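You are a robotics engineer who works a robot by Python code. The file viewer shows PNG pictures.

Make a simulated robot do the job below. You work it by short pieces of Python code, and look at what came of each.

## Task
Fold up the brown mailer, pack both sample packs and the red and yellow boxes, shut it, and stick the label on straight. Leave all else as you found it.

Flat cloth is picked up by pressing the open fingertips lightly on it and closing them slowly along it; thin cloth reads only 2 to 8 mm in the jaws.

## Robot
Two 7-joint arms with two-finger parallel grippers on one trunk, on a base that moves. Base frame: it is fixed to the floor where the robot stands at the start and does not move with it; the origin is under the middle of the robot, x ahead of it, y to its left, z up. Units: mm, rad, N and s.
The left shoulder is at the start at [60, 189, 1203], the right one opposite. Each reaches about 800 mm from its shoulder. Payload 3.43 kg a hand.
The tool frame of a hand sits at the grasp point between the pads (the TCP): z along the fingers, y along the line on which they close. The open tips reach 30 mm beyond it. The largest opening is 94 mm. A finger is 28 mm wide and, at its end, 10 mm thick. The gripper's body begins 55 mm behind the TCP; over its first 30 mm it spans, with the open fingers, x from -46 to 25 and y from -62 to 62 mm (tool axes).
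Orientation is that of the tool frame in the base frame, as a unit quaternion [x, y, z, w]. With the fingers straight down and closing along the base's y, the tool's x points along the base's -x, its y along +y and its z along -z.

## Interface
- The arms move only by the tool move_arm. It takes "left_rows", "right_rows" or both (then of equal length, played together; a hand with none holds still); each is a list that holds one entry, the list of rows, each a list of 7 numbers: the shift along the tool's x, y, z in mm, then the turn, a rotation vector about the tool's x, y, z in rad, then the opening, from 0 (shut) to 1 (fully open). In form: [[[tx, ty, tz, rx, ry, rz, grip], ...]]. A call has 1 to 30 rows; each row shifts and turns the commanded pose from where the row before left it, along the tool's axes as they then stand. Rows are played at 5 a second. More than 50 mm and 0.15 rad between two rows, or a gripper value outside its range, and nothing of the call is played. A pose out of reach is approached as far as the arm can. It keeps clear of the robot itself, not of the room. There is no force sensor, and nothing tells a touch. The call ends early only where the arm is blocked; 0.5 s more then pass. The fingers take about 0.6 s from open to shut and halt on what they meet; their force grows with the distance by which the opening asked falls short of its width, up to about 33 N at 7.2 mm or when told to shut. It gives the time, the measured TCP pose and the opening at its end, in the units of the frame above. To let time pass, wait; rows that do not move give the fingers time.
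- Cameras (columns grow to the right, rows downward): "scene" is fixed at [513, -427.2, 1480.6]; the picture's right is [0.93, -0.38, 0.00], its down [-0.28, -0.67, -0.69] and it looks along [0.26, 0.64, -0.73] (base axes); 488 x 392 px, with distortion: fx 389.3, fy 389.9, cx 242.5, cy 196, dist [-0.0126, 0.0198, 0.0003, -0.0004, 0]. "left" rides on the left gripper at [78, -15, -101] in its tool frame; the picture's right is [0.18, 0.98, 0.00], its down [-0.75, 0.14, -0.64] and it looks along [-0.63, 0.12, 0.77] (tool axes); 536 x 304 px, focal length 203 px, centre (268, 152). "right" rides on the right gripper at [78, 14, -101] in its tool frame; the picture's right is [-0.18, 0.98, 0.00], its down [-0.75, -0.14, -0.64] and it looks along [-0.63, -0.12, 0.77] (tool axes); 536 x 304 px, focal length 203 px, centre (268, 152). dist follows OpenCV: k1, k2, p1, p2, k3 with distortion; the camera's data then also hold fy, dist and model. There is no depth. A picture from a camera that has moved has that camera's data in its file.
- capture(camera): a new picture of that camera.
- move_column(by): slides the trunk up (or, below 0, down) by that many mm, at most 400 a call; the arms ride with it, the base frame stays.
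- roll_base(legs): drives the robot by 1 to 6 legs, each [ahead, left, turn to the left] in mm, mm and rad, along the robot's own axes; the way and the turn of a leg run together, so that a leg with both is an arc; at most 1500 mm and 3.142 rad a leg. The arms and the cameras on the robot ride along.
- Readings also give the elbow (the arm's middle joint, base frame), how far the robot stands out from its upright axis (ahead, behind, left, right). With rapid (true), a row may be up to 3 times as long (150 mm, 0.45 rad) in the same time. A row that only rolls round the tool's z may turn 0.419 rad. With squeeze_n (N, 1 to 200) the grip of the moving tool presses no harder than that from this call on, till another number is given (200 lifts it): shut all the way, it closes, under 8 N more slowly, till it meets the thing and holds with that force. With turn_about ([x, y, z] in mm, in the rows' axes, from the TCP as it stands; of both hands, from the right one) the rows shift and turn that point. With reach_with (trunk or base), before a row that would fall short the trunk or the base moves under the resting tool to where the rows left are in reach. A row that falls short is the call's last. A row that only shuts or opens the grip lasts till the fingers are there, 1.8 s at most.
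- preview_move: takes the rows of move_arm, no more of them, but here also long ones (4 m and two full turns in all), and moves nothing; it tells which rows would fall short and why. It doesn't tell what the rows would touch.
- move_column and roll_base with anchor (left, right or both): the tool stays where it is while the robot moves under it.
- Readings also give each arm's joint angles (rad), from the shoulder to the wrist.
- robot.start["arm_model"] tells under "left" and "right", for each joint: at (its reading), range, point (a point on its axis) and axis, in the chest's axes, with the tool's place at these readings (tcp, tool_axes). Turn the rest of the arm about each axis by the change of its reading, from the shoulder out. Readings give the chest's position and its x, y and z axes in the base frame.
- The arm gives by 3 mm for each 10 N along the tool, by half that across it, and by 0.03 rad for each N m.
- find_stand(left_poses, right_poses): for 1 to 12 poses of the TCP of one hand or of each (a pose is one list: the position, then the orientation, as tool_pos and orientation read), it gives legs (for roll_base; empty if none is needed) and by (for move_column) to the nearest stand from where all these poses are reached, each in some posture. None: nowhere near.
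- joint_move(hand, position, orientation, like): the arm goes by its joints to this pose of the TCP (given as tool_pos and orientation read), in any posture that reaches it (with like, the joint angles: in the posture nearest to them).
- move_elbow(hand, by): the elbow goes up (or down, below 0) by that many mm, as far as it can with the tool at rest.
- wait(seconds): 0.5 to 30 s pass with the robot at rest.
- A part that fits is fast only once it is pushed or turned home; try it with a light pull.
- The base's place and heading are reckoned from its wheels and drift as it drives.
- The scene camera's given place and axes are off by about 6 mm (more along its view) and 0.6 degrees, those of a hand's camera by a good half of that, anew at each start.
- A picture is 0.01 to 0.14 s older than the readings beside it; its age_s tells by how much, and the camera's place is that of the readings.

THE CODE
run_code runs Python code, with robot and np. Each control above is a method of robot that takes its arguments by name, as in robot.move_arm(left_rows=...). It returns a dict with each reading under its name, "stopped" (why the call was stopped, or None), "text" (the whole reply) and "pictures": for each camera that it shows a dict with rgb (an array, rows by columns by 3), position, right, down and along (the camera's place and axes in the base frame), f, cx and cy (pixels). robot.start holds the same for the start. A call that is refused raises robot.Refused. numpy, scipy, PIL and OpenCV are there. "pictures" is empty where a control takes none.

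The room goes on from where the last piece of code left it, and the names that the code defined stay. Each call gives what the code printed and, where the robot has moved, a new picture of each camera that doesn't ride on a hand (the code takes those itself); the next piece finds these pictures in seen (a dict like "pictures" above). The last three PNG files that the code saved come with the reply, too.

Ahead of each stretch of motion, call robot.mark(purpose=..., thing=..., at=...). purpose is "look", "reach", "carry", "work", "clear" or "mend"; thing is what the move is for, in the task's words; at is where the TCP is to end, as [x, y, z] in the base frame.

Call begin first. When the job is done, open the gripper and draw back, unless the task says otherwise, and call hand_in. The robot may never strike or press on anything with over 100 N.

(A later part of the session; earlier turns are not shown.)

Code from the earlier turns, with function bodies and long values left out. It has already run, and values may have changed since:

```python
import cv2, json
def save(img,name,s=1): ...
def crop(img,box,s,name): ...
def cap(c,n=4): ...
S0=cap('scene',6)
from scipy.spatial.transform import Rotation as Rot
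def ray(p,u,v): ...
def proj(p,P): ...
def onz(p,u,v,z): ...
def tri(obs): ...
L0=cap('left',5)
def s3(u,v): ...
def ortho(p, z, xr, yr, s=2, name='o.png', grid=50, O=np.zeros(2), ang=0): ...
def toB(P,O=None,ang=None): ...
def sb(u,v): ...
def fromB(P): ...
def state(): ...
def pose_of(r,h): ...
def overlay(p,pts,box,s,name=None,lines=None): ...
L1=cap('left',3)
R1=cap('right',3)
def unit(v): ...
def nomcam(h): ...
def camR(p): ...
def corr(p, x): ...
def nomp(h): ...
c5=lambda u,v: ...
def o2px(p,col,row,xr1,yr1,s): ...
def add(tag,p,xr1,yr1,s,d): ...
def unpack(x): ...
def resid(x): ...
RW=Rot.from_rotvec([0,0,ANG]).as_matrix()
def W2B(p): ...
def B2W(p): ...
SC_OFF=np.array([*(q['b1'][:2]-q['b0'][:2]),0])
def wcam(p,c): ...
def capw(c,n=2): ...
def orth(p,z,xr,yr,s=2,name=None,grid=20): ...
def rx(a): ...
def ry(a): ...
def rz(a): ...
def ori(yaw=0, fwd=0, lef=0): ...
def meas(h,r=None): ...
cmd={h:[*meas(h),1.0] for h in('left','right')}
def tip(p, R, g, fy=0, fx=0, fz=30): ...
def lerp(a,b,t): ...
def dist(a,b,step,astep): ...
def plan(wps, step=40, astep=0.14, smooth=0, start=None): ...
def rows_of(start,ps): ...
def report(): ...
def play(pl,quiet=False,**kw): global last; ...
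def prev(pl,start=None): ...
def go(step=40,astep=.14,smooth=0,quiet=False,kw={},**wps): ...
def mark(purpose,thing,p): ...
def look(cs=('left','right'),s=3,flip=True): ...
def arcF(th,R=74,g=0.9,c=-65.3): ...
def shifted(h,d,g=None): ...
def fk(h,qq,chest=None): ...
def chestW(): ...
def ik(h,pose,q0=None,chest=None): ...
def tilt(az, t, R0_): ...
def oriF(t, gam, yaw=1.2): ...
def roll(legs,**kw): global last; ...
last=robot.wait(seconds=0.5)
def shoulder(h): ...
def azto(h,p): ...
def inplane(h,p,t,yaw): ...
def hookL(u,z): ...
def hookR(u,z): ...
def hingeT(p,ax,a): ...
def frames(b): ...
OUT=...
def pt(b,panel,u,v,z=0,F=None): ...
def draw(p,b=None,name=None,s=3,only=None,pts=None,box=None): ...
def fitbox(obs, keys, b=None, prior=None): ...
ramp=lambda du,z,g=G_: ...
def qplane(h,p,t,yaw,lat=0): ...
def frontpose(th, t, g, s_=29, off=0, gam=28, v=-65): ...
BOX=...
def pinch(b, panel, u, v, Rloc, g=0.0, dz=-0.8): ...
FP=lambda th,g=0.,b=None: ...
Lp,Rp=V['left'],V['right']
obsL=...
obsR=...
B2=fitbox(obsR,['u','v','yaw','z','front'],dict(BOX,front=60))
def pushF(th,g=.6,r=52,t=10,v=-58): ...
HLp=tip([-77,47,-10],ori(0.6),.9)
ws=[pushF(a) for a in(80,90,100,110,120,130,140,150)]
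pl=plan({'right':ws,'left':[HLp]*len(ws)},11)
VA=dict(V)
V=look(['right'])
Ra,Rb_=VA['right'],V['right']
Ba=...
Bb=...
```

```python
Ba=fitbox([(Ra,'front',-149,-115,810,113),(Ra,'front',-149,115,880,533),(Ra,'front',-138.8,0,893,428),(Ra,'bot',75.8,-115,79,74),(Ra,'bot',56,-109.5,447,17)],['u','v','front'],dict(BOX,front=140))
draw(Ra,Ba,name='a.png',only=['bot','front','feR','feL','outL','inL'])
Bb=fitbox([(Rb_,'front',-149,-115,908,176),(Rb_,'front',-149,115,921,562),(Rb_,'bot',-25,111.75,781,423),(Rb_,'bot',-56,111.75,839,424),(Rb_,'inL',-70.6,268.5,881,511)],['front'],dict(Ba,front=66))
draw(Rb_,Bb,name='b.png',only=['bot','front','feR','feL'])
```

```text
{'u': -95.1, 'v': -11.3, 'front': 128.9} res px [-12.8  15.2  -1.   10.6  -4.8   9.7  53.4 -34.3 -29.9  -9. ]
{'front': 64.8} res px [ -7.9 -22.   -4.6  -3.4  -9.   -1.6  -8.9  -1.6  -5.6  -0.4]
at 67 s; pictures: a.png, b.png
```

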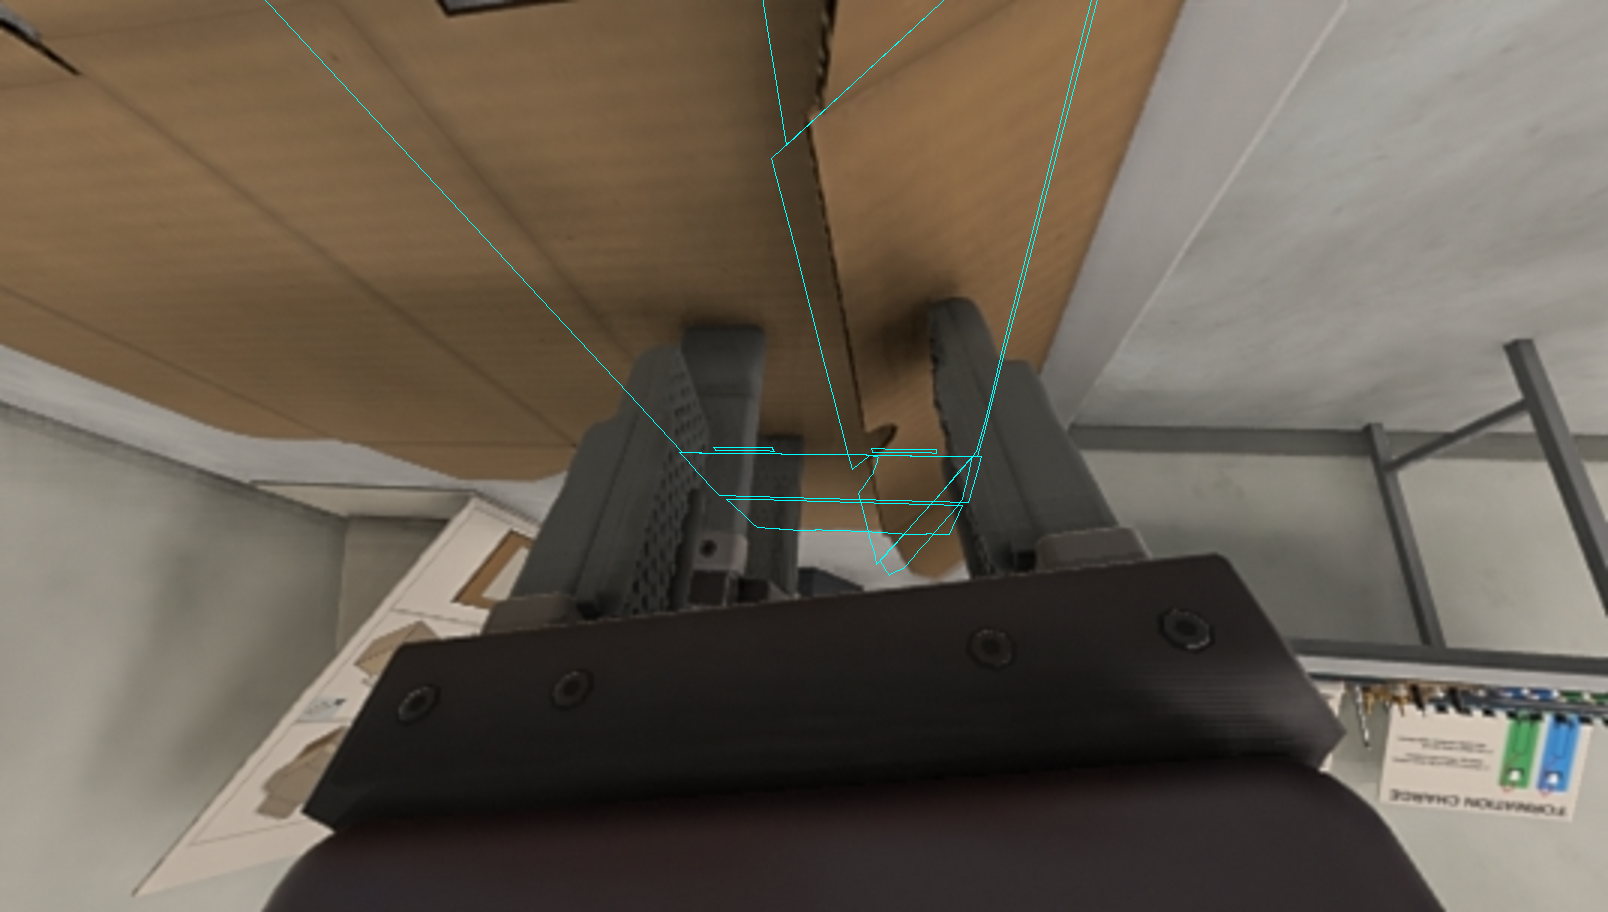

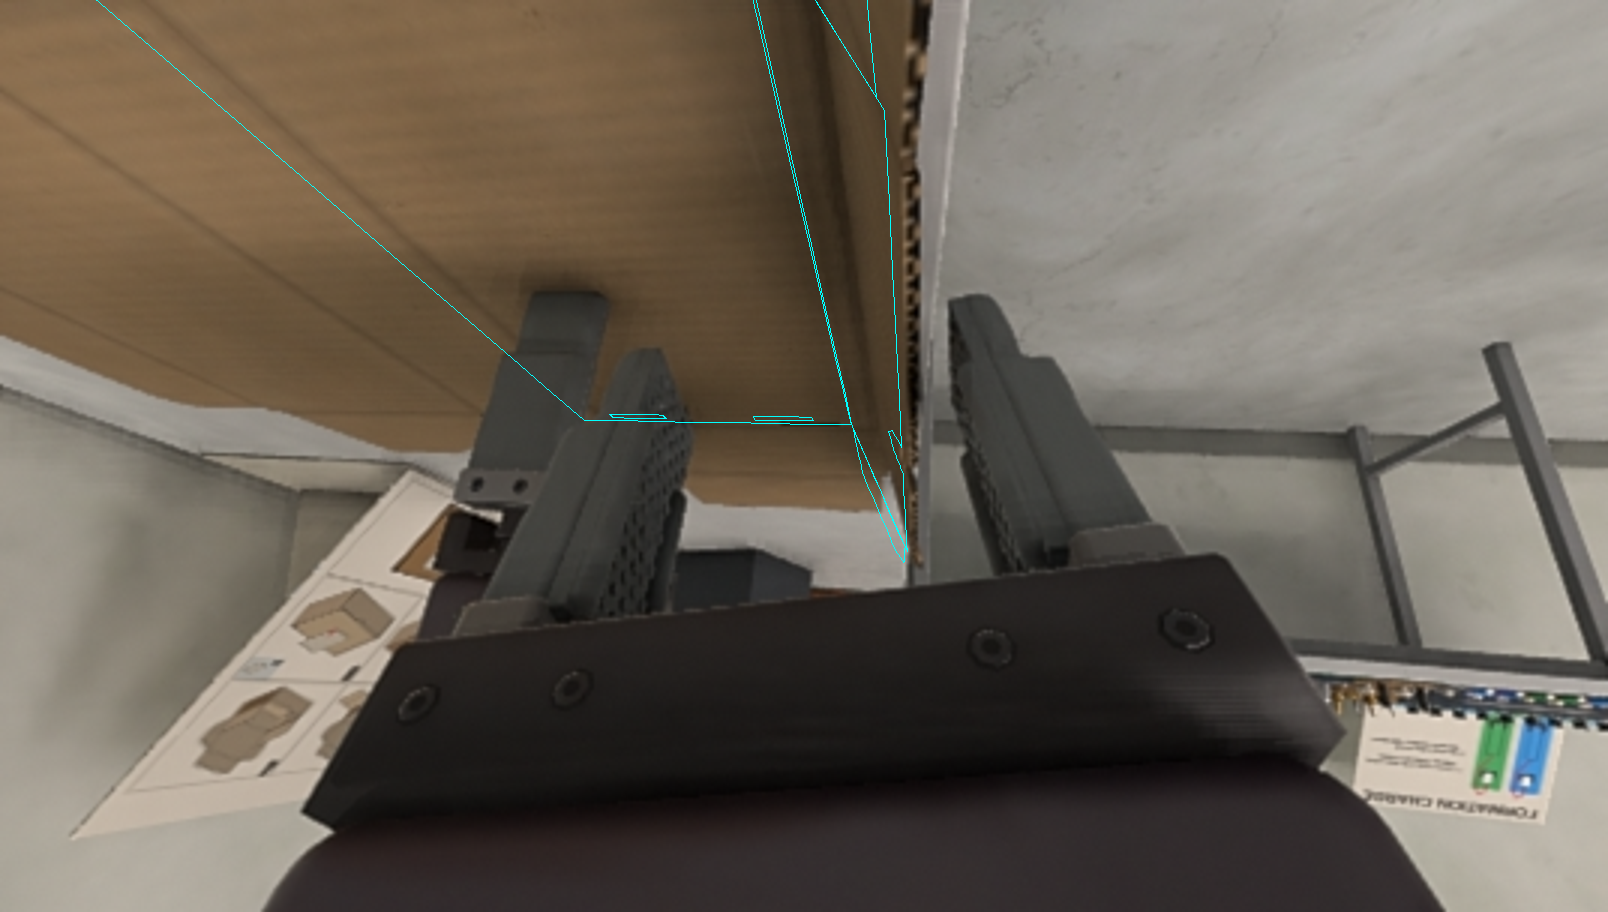

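```python
Ba=fitbox([(Ra,'front',-149,-115,810,113),(Ra,'front',-149,115,880,533),(Ra,'front',-138.8,0,893,428),(Ra,'lid',150,-107,79,74),(Ra,'bot',56,-109.5,447,17),(Ra,'feL',-131,187,935,576)],['u','v','front','feL'],dict(BOX,front=140))
draw(Ra,Ba,name='a.png',only=['bot','front','feR','feL','outL','inL'])
Bb=fitbox([(Rb_,'front',-149,-115,908,176),(Rb_,'front',-149,115,921,562),(Rb_,'bot',-25,111.75,781,423),(Rb_,'bot',-56,111.75,839,424),(Rb_,'inL',-70.6,268.5,881,511)],['front'],dict(Ba,front=66,feL=0))
draw(Rb_,Bb,name='b.png',only=['bot','front','feR','feL'])
```

```text
{'u': -110.3, 'v': -6.3, 'front': 143.7, 'feL': -14.9} res px [-1.4  0.2  1.   1.9  0.3 -0.   0.9 -0.1  1.  -1.7 -0.7  0.5]
{'front': 74.7} res px [ 0.4 -1.1 -2.4  0.6  1.1  0.1  1.2  0.   1.3  0.6]
at 67 s; pictures: a.png, b.png
```

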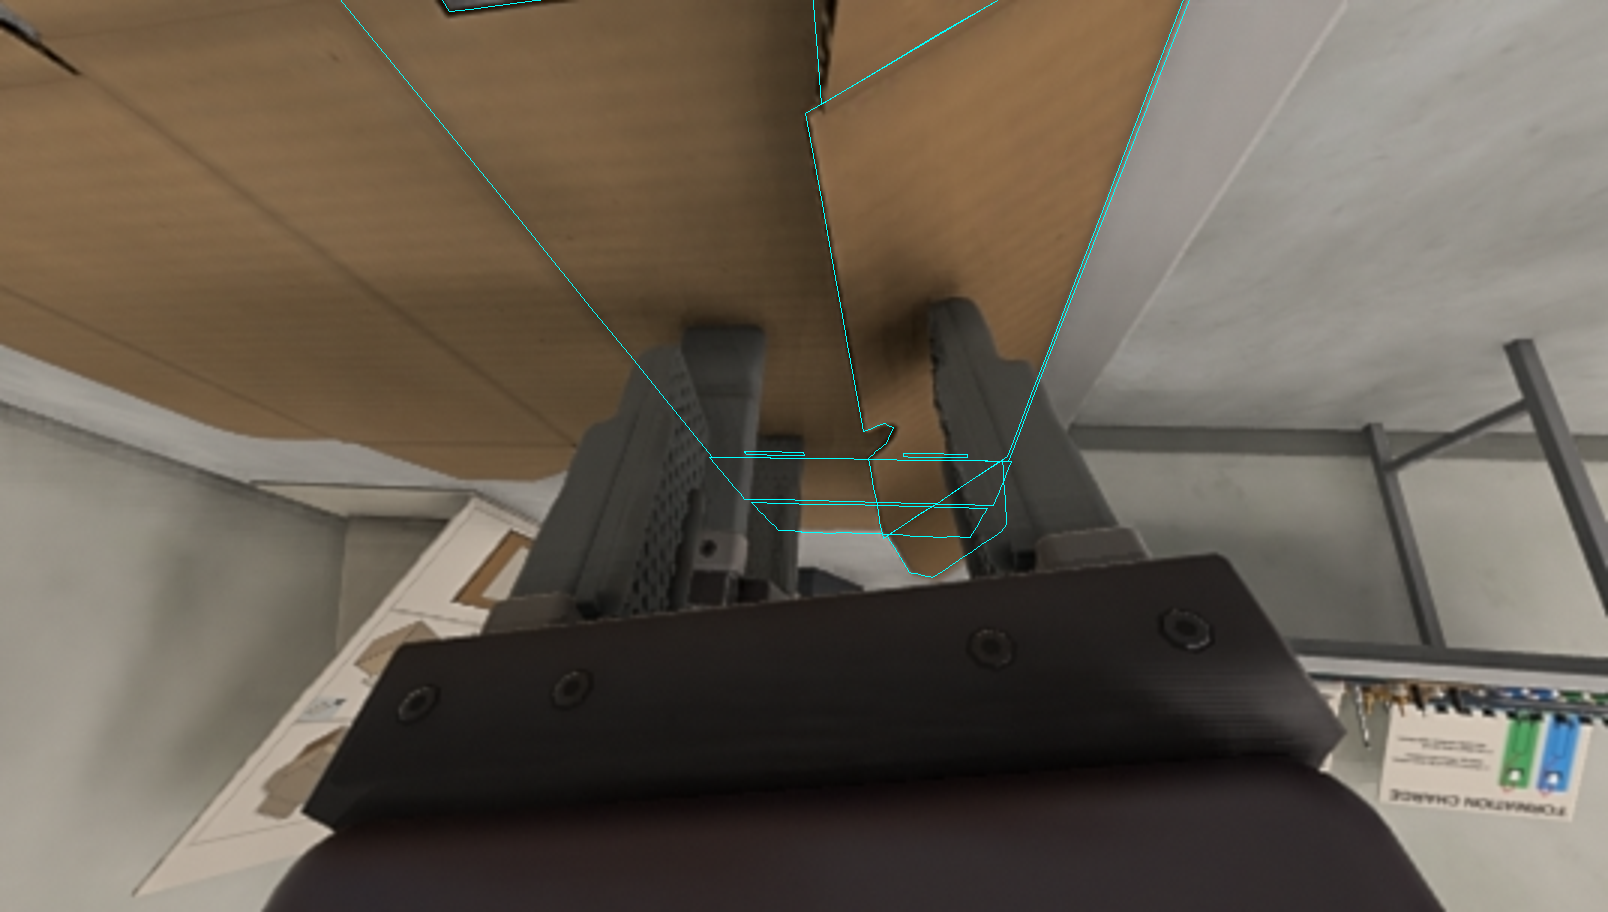

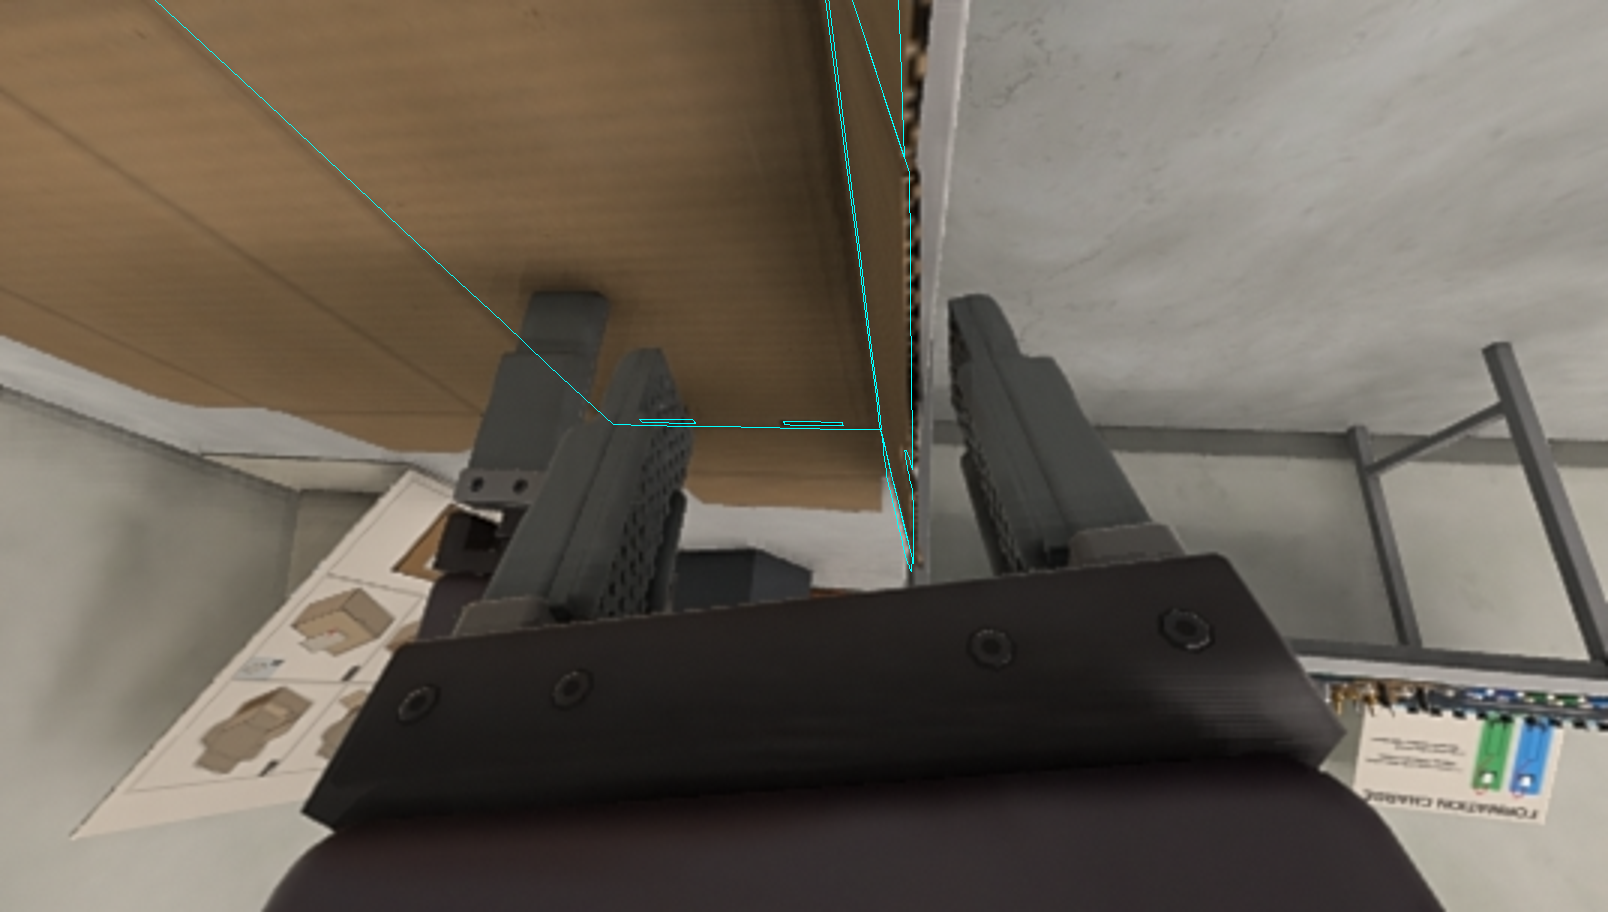

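```python
BOX.update(u=-109.,v=-3,yaw=2.1,front=74.5)
mark('work','crease the front wall',pushF(170)[0])
ws=[pushF(a,r=55) for a in(75,90,105,120,135,150,160,169)]
play(plan({'right':ws},14))
VA=look(['right']); draw(VA['right'],dict(BOX,front=163),name='a.png',only=['bot','front','feR','feL'])
RlF=ry(-90)@rx(28)@ori(90)
FP=lambda th,g=0.,b=None: pinch(dict(b or BOX,front=th),'front',-75.8-42,-60,RlF,g)
go(right=[pushF(a,r=55) for a in(155,135,115,100)]+[FP(87,.45)],step=20)
V=look(['right']); draw(V['right'],dict(BOX,front=87),name='b.png',only=['bot','front','feR','feL'])
```

```text
left tcp [-76.8  45.9  30.8] err [ 0.2 -1.1 10.8] rot [-0.  -0.7  0.2] w 83.9 q [-0.33  1.13  0.31  1.17 -0.    0.52  0.35]
right tcp [-110.2  -61.7   62.1] err [-5.4  1.  13.8] rot [ 0.5  1.4 -0.3] w 57.1 q [-0.04  1.18 -0.09  1.85 -1.67 -0.5   0.12]
left tcp [-76.6  45.9  30.7] err [ 0.4 -1.1 10.7] rot [ 0.1 -0.1  0.1] w 83.9 q [-0.33  1.12  0.31  1.18  0.    0.53  0.35]
right tcp [-187.8  -79.5   67. ] err [-2.2  0.4 -0.6] rot [ 0.1 -0.4 -0.2] w 42.0 q [-0.    1.04  0.03  2.06 -1.5  -0.49 -0.12]
at 71 s; pictures: scene, a.png, right.png, b.png
```

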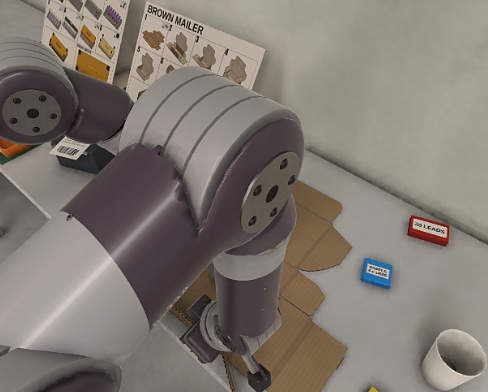

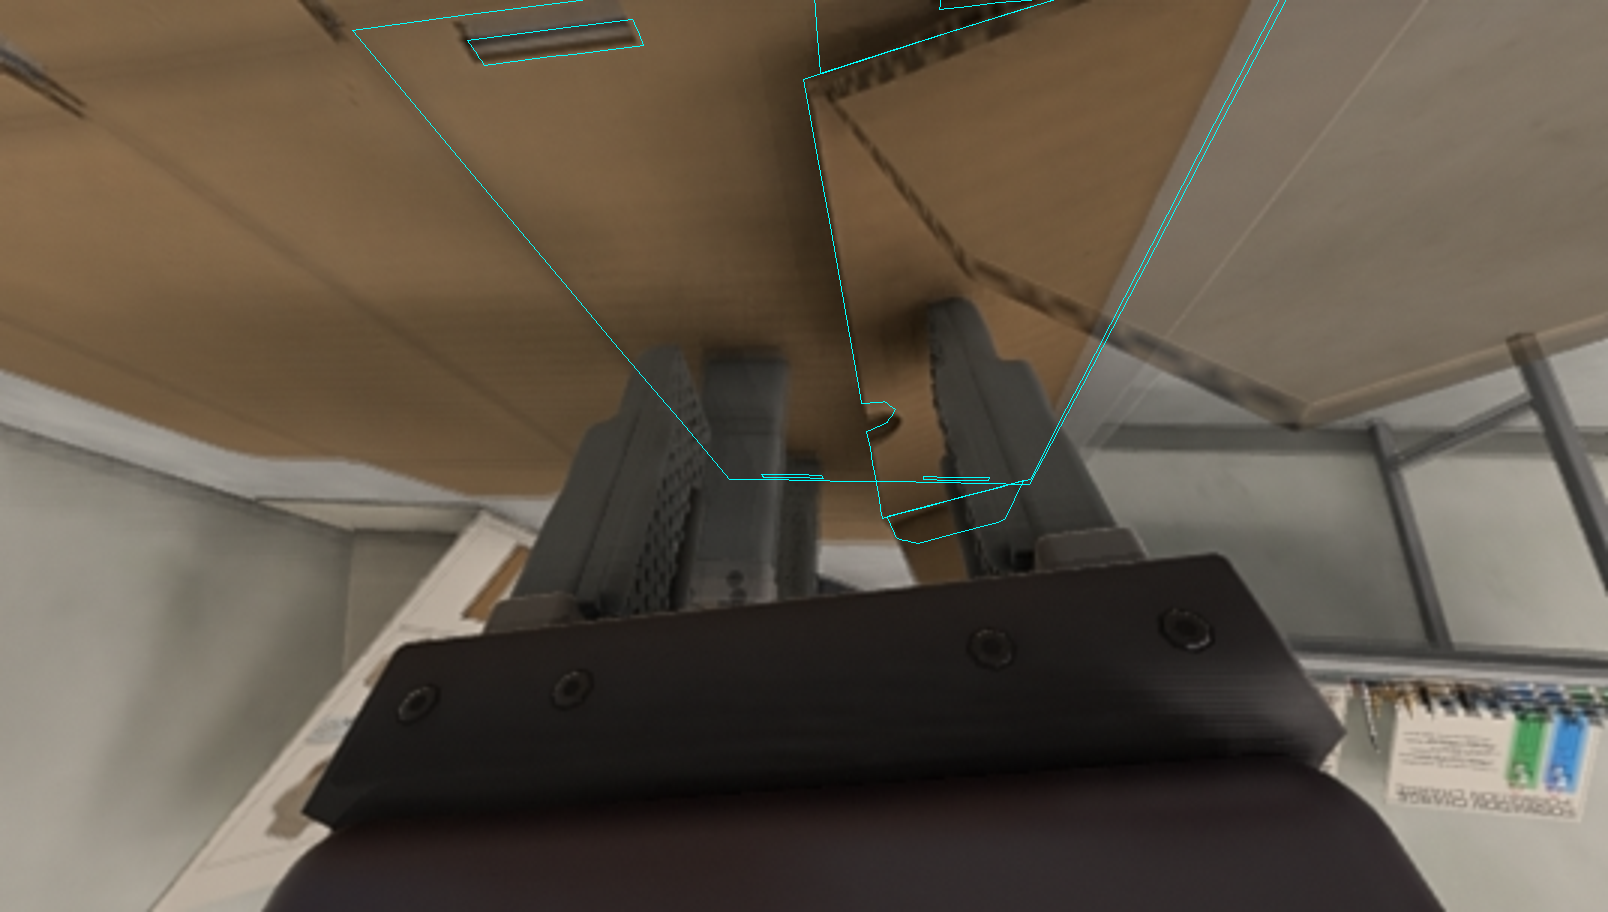

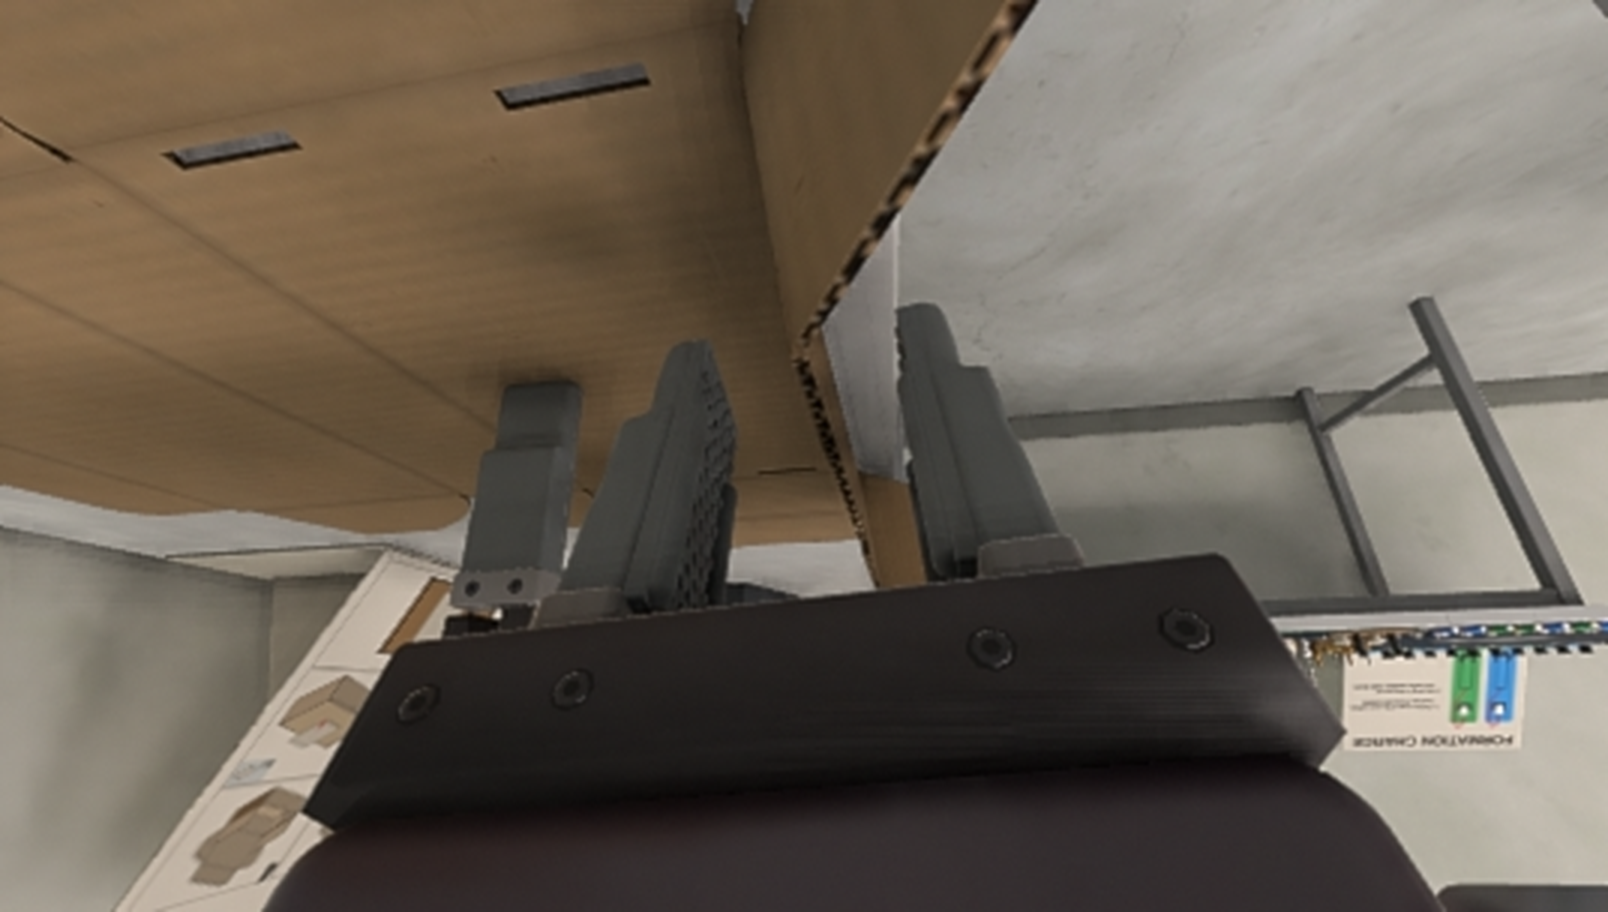

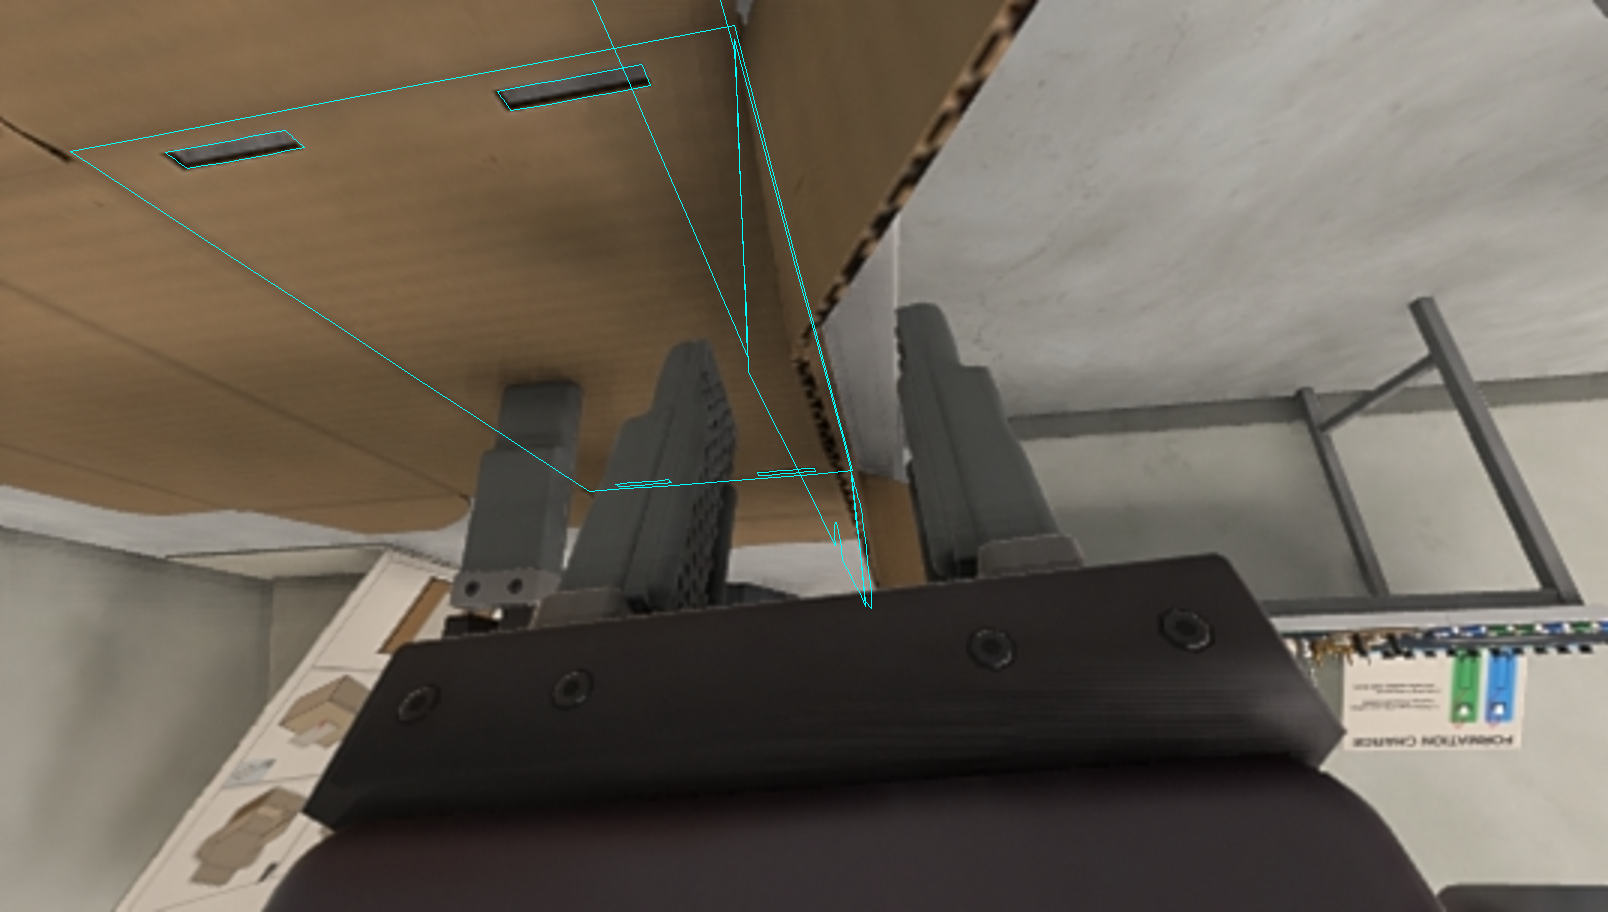

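```python
Rp=V['right']; Sp=capw('scene')
Bb=fitbox([(Rp,'bot',56,-114,163,153),(Rp,'bot',56,-109.5,184,170),(Rp,'bot',25,-109.5,301,147),(Rp,'bot',-25,-114,494,91),(Rp,'bot',-25,-109.5,508,111),(Rp,'bot',-56,-109.5,651,84),(Rp,'bot',-25,111.75,759,472),(Rp,'bot',-56,111.75,815,468),(Rp,'front',-149,-115,797,358),(Rp,'feR',-143,-163,965,85)],['u','v','yaw','front','feR'],dict(BOX,front=81,feR=-30))
draw(Rp,dict(Bb,feL=-25),name='b.png',only=['bot','front','feR','feL']); draw(Sp,dict(Bb,feL=-25),name='a.png')
```

```text
{'u': -105.1, 'v': -1.5, 'yaw': 0.2, 'front': 85.3, 'feR': -34.4} res px [-0.1 -0.6  0.1 -0.8  1.6  1.1  3.1  3.4  2.5  3.2  1.4  5.5 -4.5  1.6 -4.4  1.6 -9.8  8.4  3.7 -7.8]
at 71 s; pictures: b.png, a.png
```

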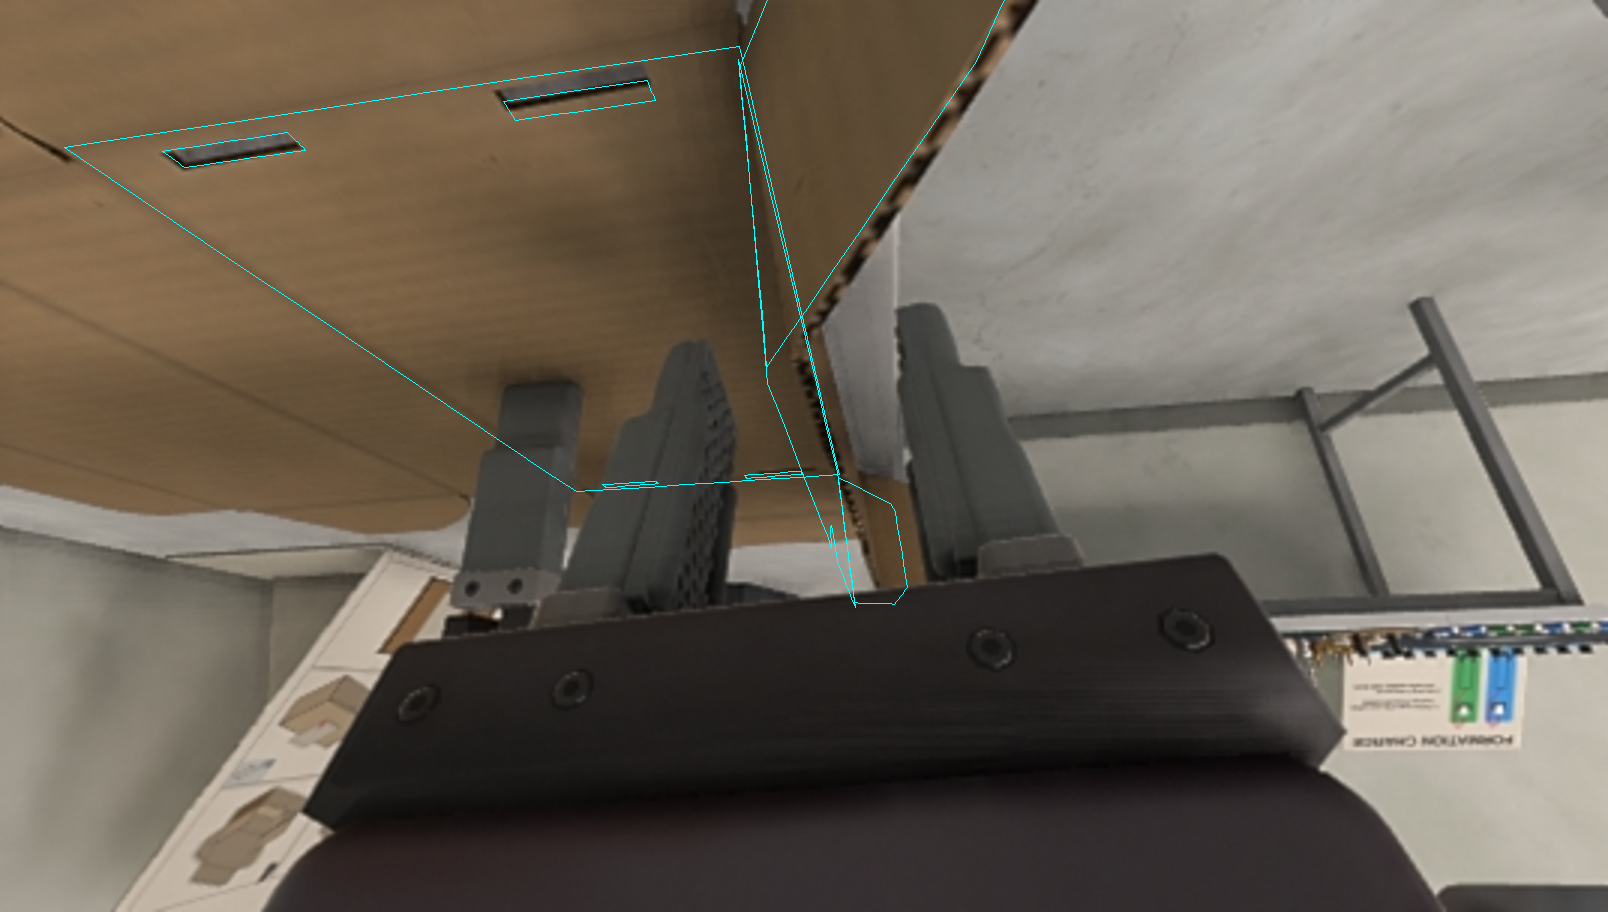

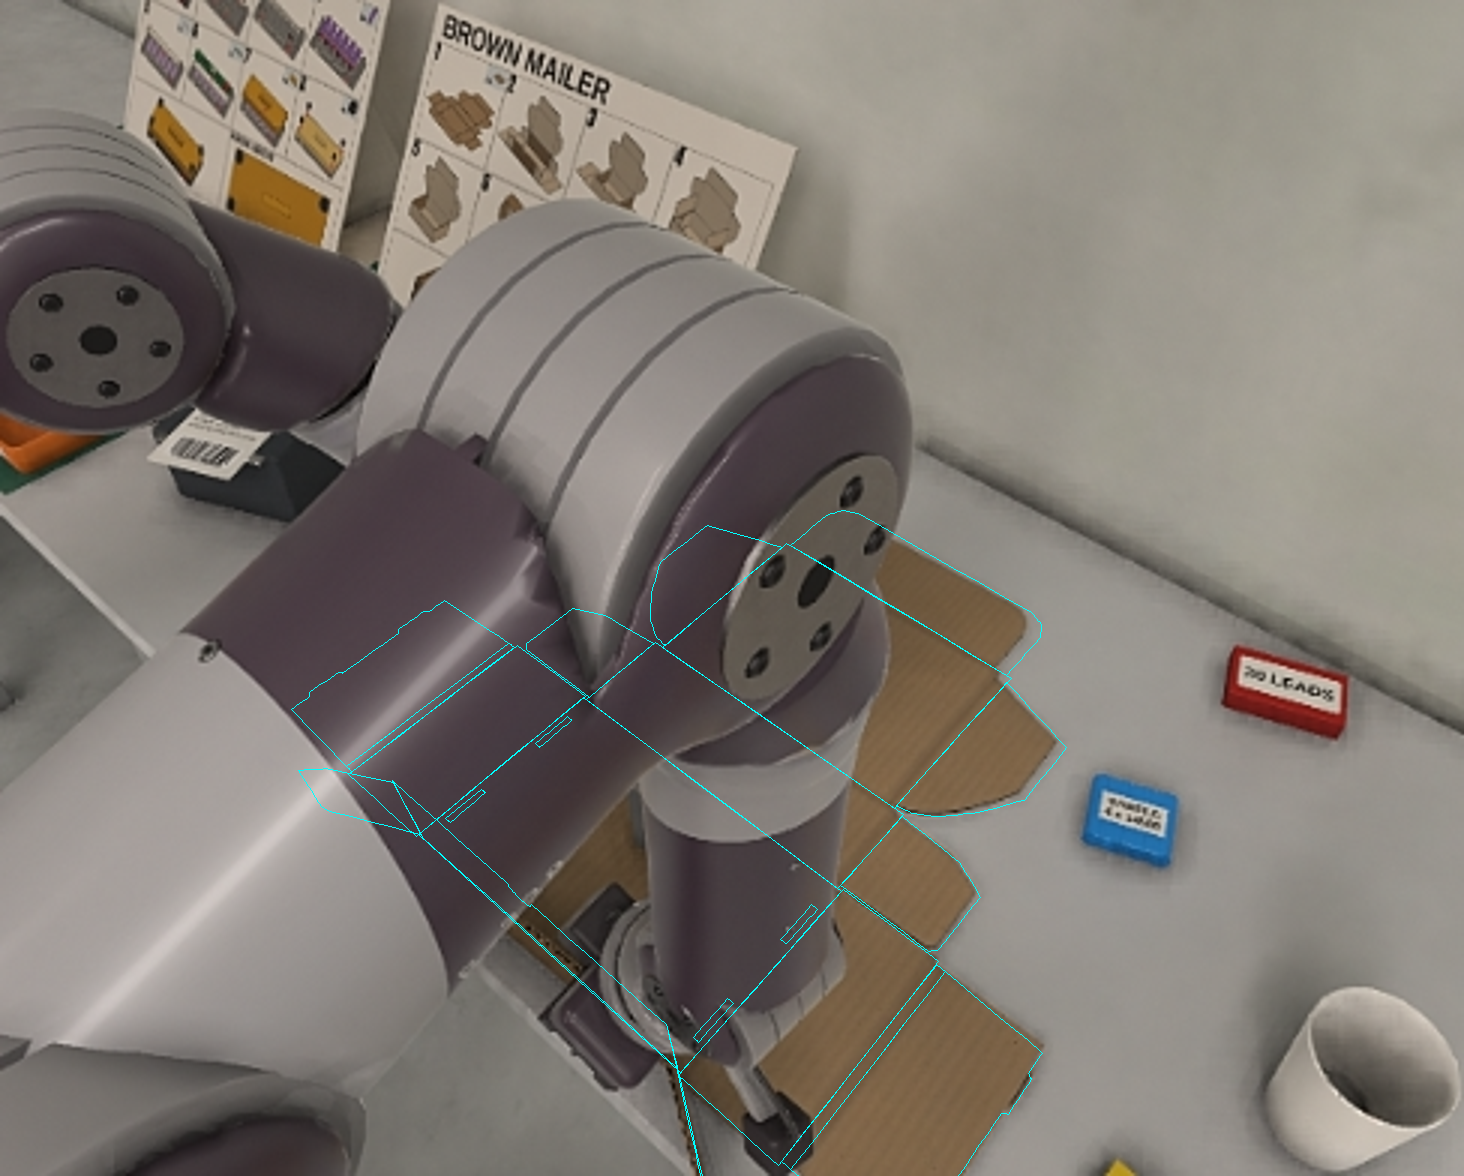

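```python
from scipy.spatial import cKDTree
from matplotlib.path import Path as MPath
```

```text
Traceback (most recent call last):
  File "code49", line 3, in <module>
    from matplotlib.path import Path as MPath
ModuleNotFoundError: No module named 'matplotlib'
at 71 s; pictures: none, as the robot has not moved
```

```python
from scipy.spatial import cKDTree
BOX.update(u=-109.,v=-3,yaw=2.1,z=0,front=81,feR=-33,feL=-30)
S0w=wcam(S0,'scene'); L1w=wcam(L1,'left'); L0w=wcam(L0,'left'); L0w['position']=L0w['position']+SC_OFF; R1w=wcam(R1,'right')
def onplane(p,c,r_,n,d):
    o,dr=ray(p,*s3(c,r_)); n=np.array(n,float); return o+dr*(d-o@n)/(dr@n)
Z=lambda p,c,r_,z:onplane(p,c,r_,[0,0,1],z)
cb=Z(S0w,672,504,-1.6); ct=onplane(S0w,796,149,[0,1,0],cb[1]); print('card',cb,ct,Z(S0w,368,317,-1.6))
Sl=VS=capw('scene')
print('label', [tri([(L0w,*s3(*a)),(L1w,*s3(*b))])[0].round(1) for a,b in (((1305,460),(1411,422)),((1246,295),(1528,184)),((1232,350),(1453,258)))])
print('stand',Z(L0w,1150,303,-1.6),Z(L0w,1395,166,-1.6),Z(L1w,1318,218,-1.6),Z(L1w,1267,390,-1.6),Z(S0w,300,523,-1.6),Z(S0w,365,448,-1.6))
print('cup',Z(S0w,1330,1140,-1.6))
def boxpts(lo,hi,s=8):
    g=[np.linspace(a,b,max(2,int(np.ceil((b-a)/s))+1)) for a,b in zip(lo,hi)]; P=np.stack(np.meshgrid(*g,indexing='ij'),-1).reshape(-1,3)
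    m=np.zeros(len(P),bool)
    for k in range(3): m|=(P[:,k]==g[k][0])|(P[:,k]==g[k][-1])
    return P[m]
def cylpts(a,b,r,s=12):
    a=np.array(a,float);b=np.array(b,float); d=unit(b-a); e=unit(np.cross(d,[.3,.5,.81])); f=np.cross(d,e); n=int(2*np.pi*r/s)
    return np.array([a+(b-a)*t+r*(np.cos(x)*e+np.sin(x)*f) for t in np.linspace(0,1,int(np.linalg.norm(b-a)/s)+2) for x in np.arange(n)*2*np.pi/n])
_i=np.arange(260)+.5; SPH=np.stack([np.sqrt(1-(1-2*_i/260)**2)*np.cos(_i*2.39996),np.sqrt(1-(1-2*_i/260)**2)*np.sin(_i*2.39996),1-2*_i/260],1)
def handparts(h,g):
    w=g*47+2*min(1,g*5); cy=-14 if h=='left' else 14; fin=[]
    for s in(1,-1):
        for z0,z1,t in((14,30,10),(-55,14,16)):
            P=boxpts([-14,w,z0],[14,w+t,z1],5); P[:,1]*=s; fin.append(P)
    return dict(finger=np.vstack(fin),body=np.vstack([boxpts([-46,-62,-85],[25,62,-55]),boxpts([-46,-64,-118],[27,64,-85])]),wrist=np.vstack([cylpts([0,0,-118],[0,0,-175],44),SPH*54+[0,0,-205]]),cam=np.vstack([boxpts([68,cy-19,-130],[106,cy+19,-92]),cylpts([30,0,-130],[80,cy,-115],9)]))
def armcloud(h,pose,qq=None,chest=None):
    d={k:pose[0]+v@pose[1].T for k,v in handparts(h,pose[2]).items()}
    if qq is not None:
        J=fk(h,qq,chest)[2]; d['fore']=cylpts(J[5],J[4],48,16)
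    return d
def panelcloud(b,s=5):
    F=frames(b); out={}
    for k,pls in OUT.items():
        poly=np.array(pls[0],np.float32); lo,hi=poly.min(0),poly.max(0)
        if (k,s) not in _PC:
            G_2=[(x,y) for x in np.arange(lo[0],hi[0]+.1,s) for y in np.arange(lo[1],hi[1]+.1,s) if cv2.pointPolygonTest(poly,(float(x),float(y)),False)>=0]
            E=[a+(c-a)*t for a,c in zip(poly,np.roll(poly,-1,0)) for t in np.linspace(0,1,int(np.linalg.norm(c-a)/3)+2)]
            P=np.array(G_2+E); _PC[(k,s)]=np.c_[P,np.full(len(P),-.8),np.ones(len(P))]
        out[k]=(_PC[(k,s)]@F[k].T)[:,:3]
    return out
_PC={}
```

```text
card [164.45  210.803  -1.6  ] [312.799 210.803 259.178] [162.401 630.403  -1.6  ]
label [array([  5.5, 474.1,  75.3]), array([-98.5, 432.1,  72.2]), array([-68. , 433.2,  67.8])]
stand [-59.839 426.012  -1.6  ] [-102.865  534.321   -1.6  ] [-59.651 427.875  -1.6  ] [ 39.    470.046  -1.6  ] [-58.728 427.812  -1.6  ] [ 36.118 465.993  -1.6  ]
cup [  30.796 -413.98    -1.6  ]
at 71 s; pictures: none, as the robot has not moved
```

```python
def obox(c,ang,sz,z0,z1,s=6):
    P=boxpts([-sz[0]/2,-sz[1]/2,z0],[sz[0]/2,sz[1]/2,z1],s); return P@rz(ang).T+[c[0],c[1],0]
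OBS={'card':np.array([[164+149*t,v,261*t] for t in np.linspace(0,1,45) for v in np.arange(210,632,7)]),
 'stand':obox([-32,501],22.5,[107,116],-2,70),'label':obox([-61,485],22.5,[113,70],72,75),
 'cup':cylpts([35,-412,0],[35,-412,112],42,7),'yellow':obox([-82,-365],-3,[40,72],-2,22),'blue':obox([138,-230],20,[53,58],-2,13),
 'green':obox([103,365],-25,[53,44],-2,13),'red':obox([305,-262],20,[40,80],-2,28),'wall':np.array([[366,v,z] for v in np.arange(-500,600,15) for z in np.arange(0,600,15)])}
OT={k:cKDTree(v) for k,v in OBS.items()}
def clear(h,pose,b=None,qq=None,chest=None,lim=25,skip=(),other=None):
    cl=armcloud(h,pose,qq,chest); out=[]; T=dict(OT)
    if b is not None: T.update({k:cKDTree(v) for k,v in panelcloud(b).items()})
    if other is not None: T['other']=cKDTree(np.vstack(list(other.values())))
    for part,P in cl.items():
        on=P[:,0]>-216
        if on.any() and P[on,2].min()+1.6<lim*.6: out.append('%s-table %.0f'%(part,P[on,2].min()+1.6))
        for k,t in T.items():
            if (part,k) in skip or k in skip: continue
            d=t.query(P,distance_upper_bound=lim)[0].min()
            if d<lim: out.append('%s-%s %.0f'%(part,k,d))
    return ', '.join(out)
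RlFlap=np.array([[-1,0,0],[0,0,-1],[0,-1,0.]]).T*1.0
RlFlap=np.stack([[-1,0,0],np.cross([0,-1,0],[-1,0,0]),[0,-1,0]],1).astype(float); print(RlFlap,np.linalg.det(RlFlap))
B0=dict(BOX,v=-20,yaw=0)
def LP(th,lam,phi,g=0.,b=None):
    bb=dict(b or B0,back=th,lid=lam,flL=phi); return pinch(bb,'flL',222,127,RlFlap,g),bb
C,A=chestW(); ch=(C+[110,0,0],A)
seqB=[(0,0,38),(15,5,34),(30,10,28),(60,15,15),(90,17,0),(100,18,-5),(115,20,-14),(130,20,-22),(140,15,-24)]
for q0 in ([0.1,1.3,0.1,0.9,1.5,-1.5,0],[0.1,1.3,0.1,0.9,-1.5,-1.5,0]):
    qq=q0
    for s_ in seqB:
        p,bb=LP(*s_); qq,e=ik('left',p,qq,ch); print(s_,p[0].round(),qq.round(2),round(e,1),clear('left',p,bb,qq,ch,skip=[('finger','flL')]))
```

```text
[[-1.  0.  0.]
 [ 0.  0. -1.]
 [ 0. -1.  0.]] 1.0
(0, 0, 38) [113. 126.  30.] [ 0.14  1.62 -0.22  1.17  1.11  0.94 -0.93] 32.9 finger-table 5, finger-lid 20, body-card 12
(15, 5, 34) [ 97. 128.  69.] [ 0.18  1.48 -0.22  1.45  1.38  0.94 -1.49] 22.7 finger-lid 20
(30, 10, 28) [ 71. 131. 101.] [ 0.19  0.99  0.54  1.26  1.57  0.94 -1.95] 48.0 finger-lid 20
(60, 15, 15) [ 10. 135. 137.] [ 0.18  0.28  1.64  0.72  1.6   0.94 -2.38] 110.2 finger-lid 20
(90, 17, 0) [-55. 137. 142.] [ 0.21  0.48  0.97  1.4   1.29  0.94 -2.98] 143.5 finger-lid 20
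(100, 18, -5) [-76. 137. 138.] [ 0.18  0.13  1.54  1.04  1.21  0.94 -2.98] 149.9 finger-lid 20
(115, 20, -14) [-107.  136.  126.] [ 0.11  0.05  1.64  0.94  0.97  0.94 -2.98] 154.6 finger-lid 20
(130, 20, -22) [-134.  133.  108.] [ 0.04  0.06  1.64  0.89  0.76  0.94 -2.98] 158.1 finger-lid 20
(140, 15, -24) [-147.  133.   95.] [ 0.01  0.09  1.64  0.86  0.7   0.94 -2.98] 162.6 finger-lid 20
(0, 0, 38) [113. 126.  30.] [ 0.17  1.76 -0.09  0.65 -2.17 -1.24  2.44] 0.0 finger-table 5, finger-lid 20, body-card 12
(15, 5, 34) [ 97. 128.  69.] [ 0.21  1.37  0.18  1.07 -1.85 -1.09  1.75] 0.0 finger-lid 20
(30, 10, 28) [ 71. 131. 101.] [ 0.26  1.22  0.34  1.22 -1.64 -1.2   1.2 ] 0.0 finger-lid 20
(60, 15, 15) [ 10. 135. 137.] [ 0.35  1.17  0.5   1.26 -1.67 -1.52  0.47] 0.0 finger-lid 20
(90, 17, 0) [-55. 137. 142.] [ 0.38  1.15  0.58  1.22 -1.94 -1.64 -0.11] 0.0 finger-lid 20
(100, 18, -5) [-76. 137. 138.] [ 0.38  1.11  0.62  1.23 -2.02 -1.61 -0.32] 0.0 finger-lid 20
(115, 20, -14) [-107.  136.  126.] [ 0.38  1.01  0.7   1.27 -2.13 -1.48 -0.63] 0.0 finger-lid 20
(130, 20, -22) [-134.  133.  108.] [ 0.37  0.89  0.8   1.35 -2.16 -1.3  -0.92] 0.0 finger-lid 20
(140, 15, -24) [-147.  133.   95.] [ 0.38  0.87  0.85  1.37 -2.15 -1.22 -1.05] 0.0 finger-lid 20
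at 71 s; pictures: none, as the robot has not moved
```

```python
def LP(th,lam,phi,g=0.,b=None):
    bb=dict(b or B0,back=th,lid=lam,flL=phi); return pinch(bb,'flL',217,127,RlFlap,g),bb
def rolled(b,rho,side=-1):
    # box rolled about the far edge of one side wall
    e=np.array([0,271.5*side,-1.6]); d=rz(b['yaw'])@(e-rx(rho)@e)
    return dict(b,u=b['u']+d[0],v=b['v']+d[1],z=b['z']+d[2],roll=rho)
BR=rolled(B0,7.5); print(pt(BR,'flL',217,170))
Rl=LP(0,0,38)[0][1]; E=pt(BR,'flL',217,170)+[0,0,-7]
gL=.7
def entry(depth,off): return tip(E+Rl[:,2]*depth-Rl[:,1]*(-off)*np.sign(Rl[2,1])*-1,Rl,gL,fy=(gL*47+2)*-np.sign(Rl[2,1]))
print(Rl.round(2))
pre=entry(-25,6); inn=entry(40,6); print(pre[0],inn[0],pre[0]+pre[1]@[0,35,30],inn[0]+inn[1]@[0,35,30],inn[0]+inn[1]@[0,-35,30])
qpre,e=ik('left',pre,[0.17,1.6,0,0.8,-2.1,-1.24,2.4],ch); print(qpre,e,clear('left',pre,BR,qpre,ch),'|',clear('left',inn,BR,ik('left',inn,qpre,ch)[0],ch))
st=tip([-110+110,130,90],ori(0,10),gL); qs,e=ik('left',st,None,ch); print(qs)
for t_ in np.linspace(0,1,9):
    qq=qs+(qpre-qs)*t_; P,Rm,J=fk('left',qq,ch); print(round(t_,2),P.round(),clear('left',[P,Rm,gL],BOX,qq,ch,lim=45))
print(ik('right',FP(81),None,ch),ik('right',FP(81,0,BR),None,ch))
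```

```text
[108.    146.014  57.614]
[[-1.    0.    0.  ]
 [ 0.    0.62 -0.79]
 [ 0.   -0.79 -0.62]]
[108.    171.562 107.249] [108.    120.341  67.231] [108.    169.47   61.198] [108.    118.249  21.18 ] [108.     75.153  76.341]
[ 0.252  1.451 -0.002  0.899 -2.215 -1.273  2.38 ] 0.0005311709273190399 finger-flL 24 | finger-table 15, finger-flL 11
[-0.186  0.626  0.486  1.67  -0.169  0.192  0.354]
0.0 [ -5. 130. 120.] 
0.12 [ 70. 137. 124.] 
0.25 [131. 135. 134.] 
0.38 [173. 129. 146.] 
0.5 [194. 121. 153.] 
0.62 [195. 117. 154.] body-card 41
0.75 [179. 122. 145.] body-card 35
0.88 [148. 140. 128.] body-card 39
1.0 [108. 172. 107.] 
(array([ 0.003,  0.863,  0.449,  2.278, -0.776, -0.744, -0.996]), np.float64(0.0047495605013895955)) (array([ 0.24 ,  0.83 ,  0.431,  2.316, -1.062, -0.749, -0.929]), np.float64(0.004265392956029796))
at 71 s; pictures: none, as the robot has not moved
```

```python
mark('reach','brown mailer lid flap',pre[0])
go(left=[tip([-78,50,25],ori(0),.9),tip([-110,130,90],ori(0,10),gL)],right=[FP(83,.47),FP(81,.5)],smooth=1,step=35)
roll([[110.,0.,0.]],anchor='right')
def jmove(h,pose,like):
    global last
    last=robot.joint_move(hand=h,position=W2B(pose[0]).tolist(),orientation=Rot.from_matrix(RW@pose[1]).as_quat().tolist(),like=[float(x) for x in like])
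    cmd[h]=[np.array(pose[0]),pose[1],cmd[h][2]]; print(last['stopped']); report()
qs=np.array(last['left_joint angles']); qpre,e=ik('left',pre,qpre)
bad=[clear('left',[*fk('left',qs+(qpre-qs)*t_)[:2],gL],BOX,qs+(qpre-qs)*t_,lim=20) for t_ in np.linspace(0,1,9)]; print(bad)
if not any(bad): jmove('left',pre,qpre)
V=look(['left','right','scene'])
for c in V: draw(V[c],name=c+'.png')
```

```text
left tcp [-114.5  130.   119.5] err [ 0.7  0.  -0. ] rot [ 0.1  0.2 -0. ] w 65.8 q [-0.19  0.6   0.51  1.67 -0.19  0.19  0.38]
right tcp [-193.3  -79.6   67. ] err [-0.5  0.6  0.2] rot [-0.1  0.1 -0. ] w 47.2 q [ 0.    0.99  0.14  2.1  -1.19 -0.54 -0.48]
None
[ 168.5  -243.3     0.45] [ 265.    -194.7      0.452]
left tcp [ -7.2 131.5 120.1] err [ 0.2 -0.5  0.6] rot [ 0.2  0.1 -0.1] w 65.8 q [-0.19  0.6   0.51  1.67 -0.19  0.19  0.38]
right tcp [-194.4  -77.8   65.5] err [-1.7  2.4 -1.3] rot [-0.1  0.1 -0. ] w 47.2 q [-0.    0.87  0.44  2.3  -0.76 -0.76 -1.01]
['', '', '', '', '', '', '', '', '']
None
left tcp [111.1 171.8 106.3] err [ 3.1  0.2 -0.9] rot [-0.2  0.  -0.1] w 65.8 q [ 0.25  1.45 -0.02  0.92 -2.21 -1.27  2.37]
right tcp [-192.9  -77.1   66.4] err [-0.2  3.1 -0.4] rot [-0.1  0.1 -0. ] w 47.2 q [-0.    0.87  0.44  2.29 -0.76 -0.76 -1.01]
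at 79 s; pictures: scene, left.png, right.png, scene.png
```

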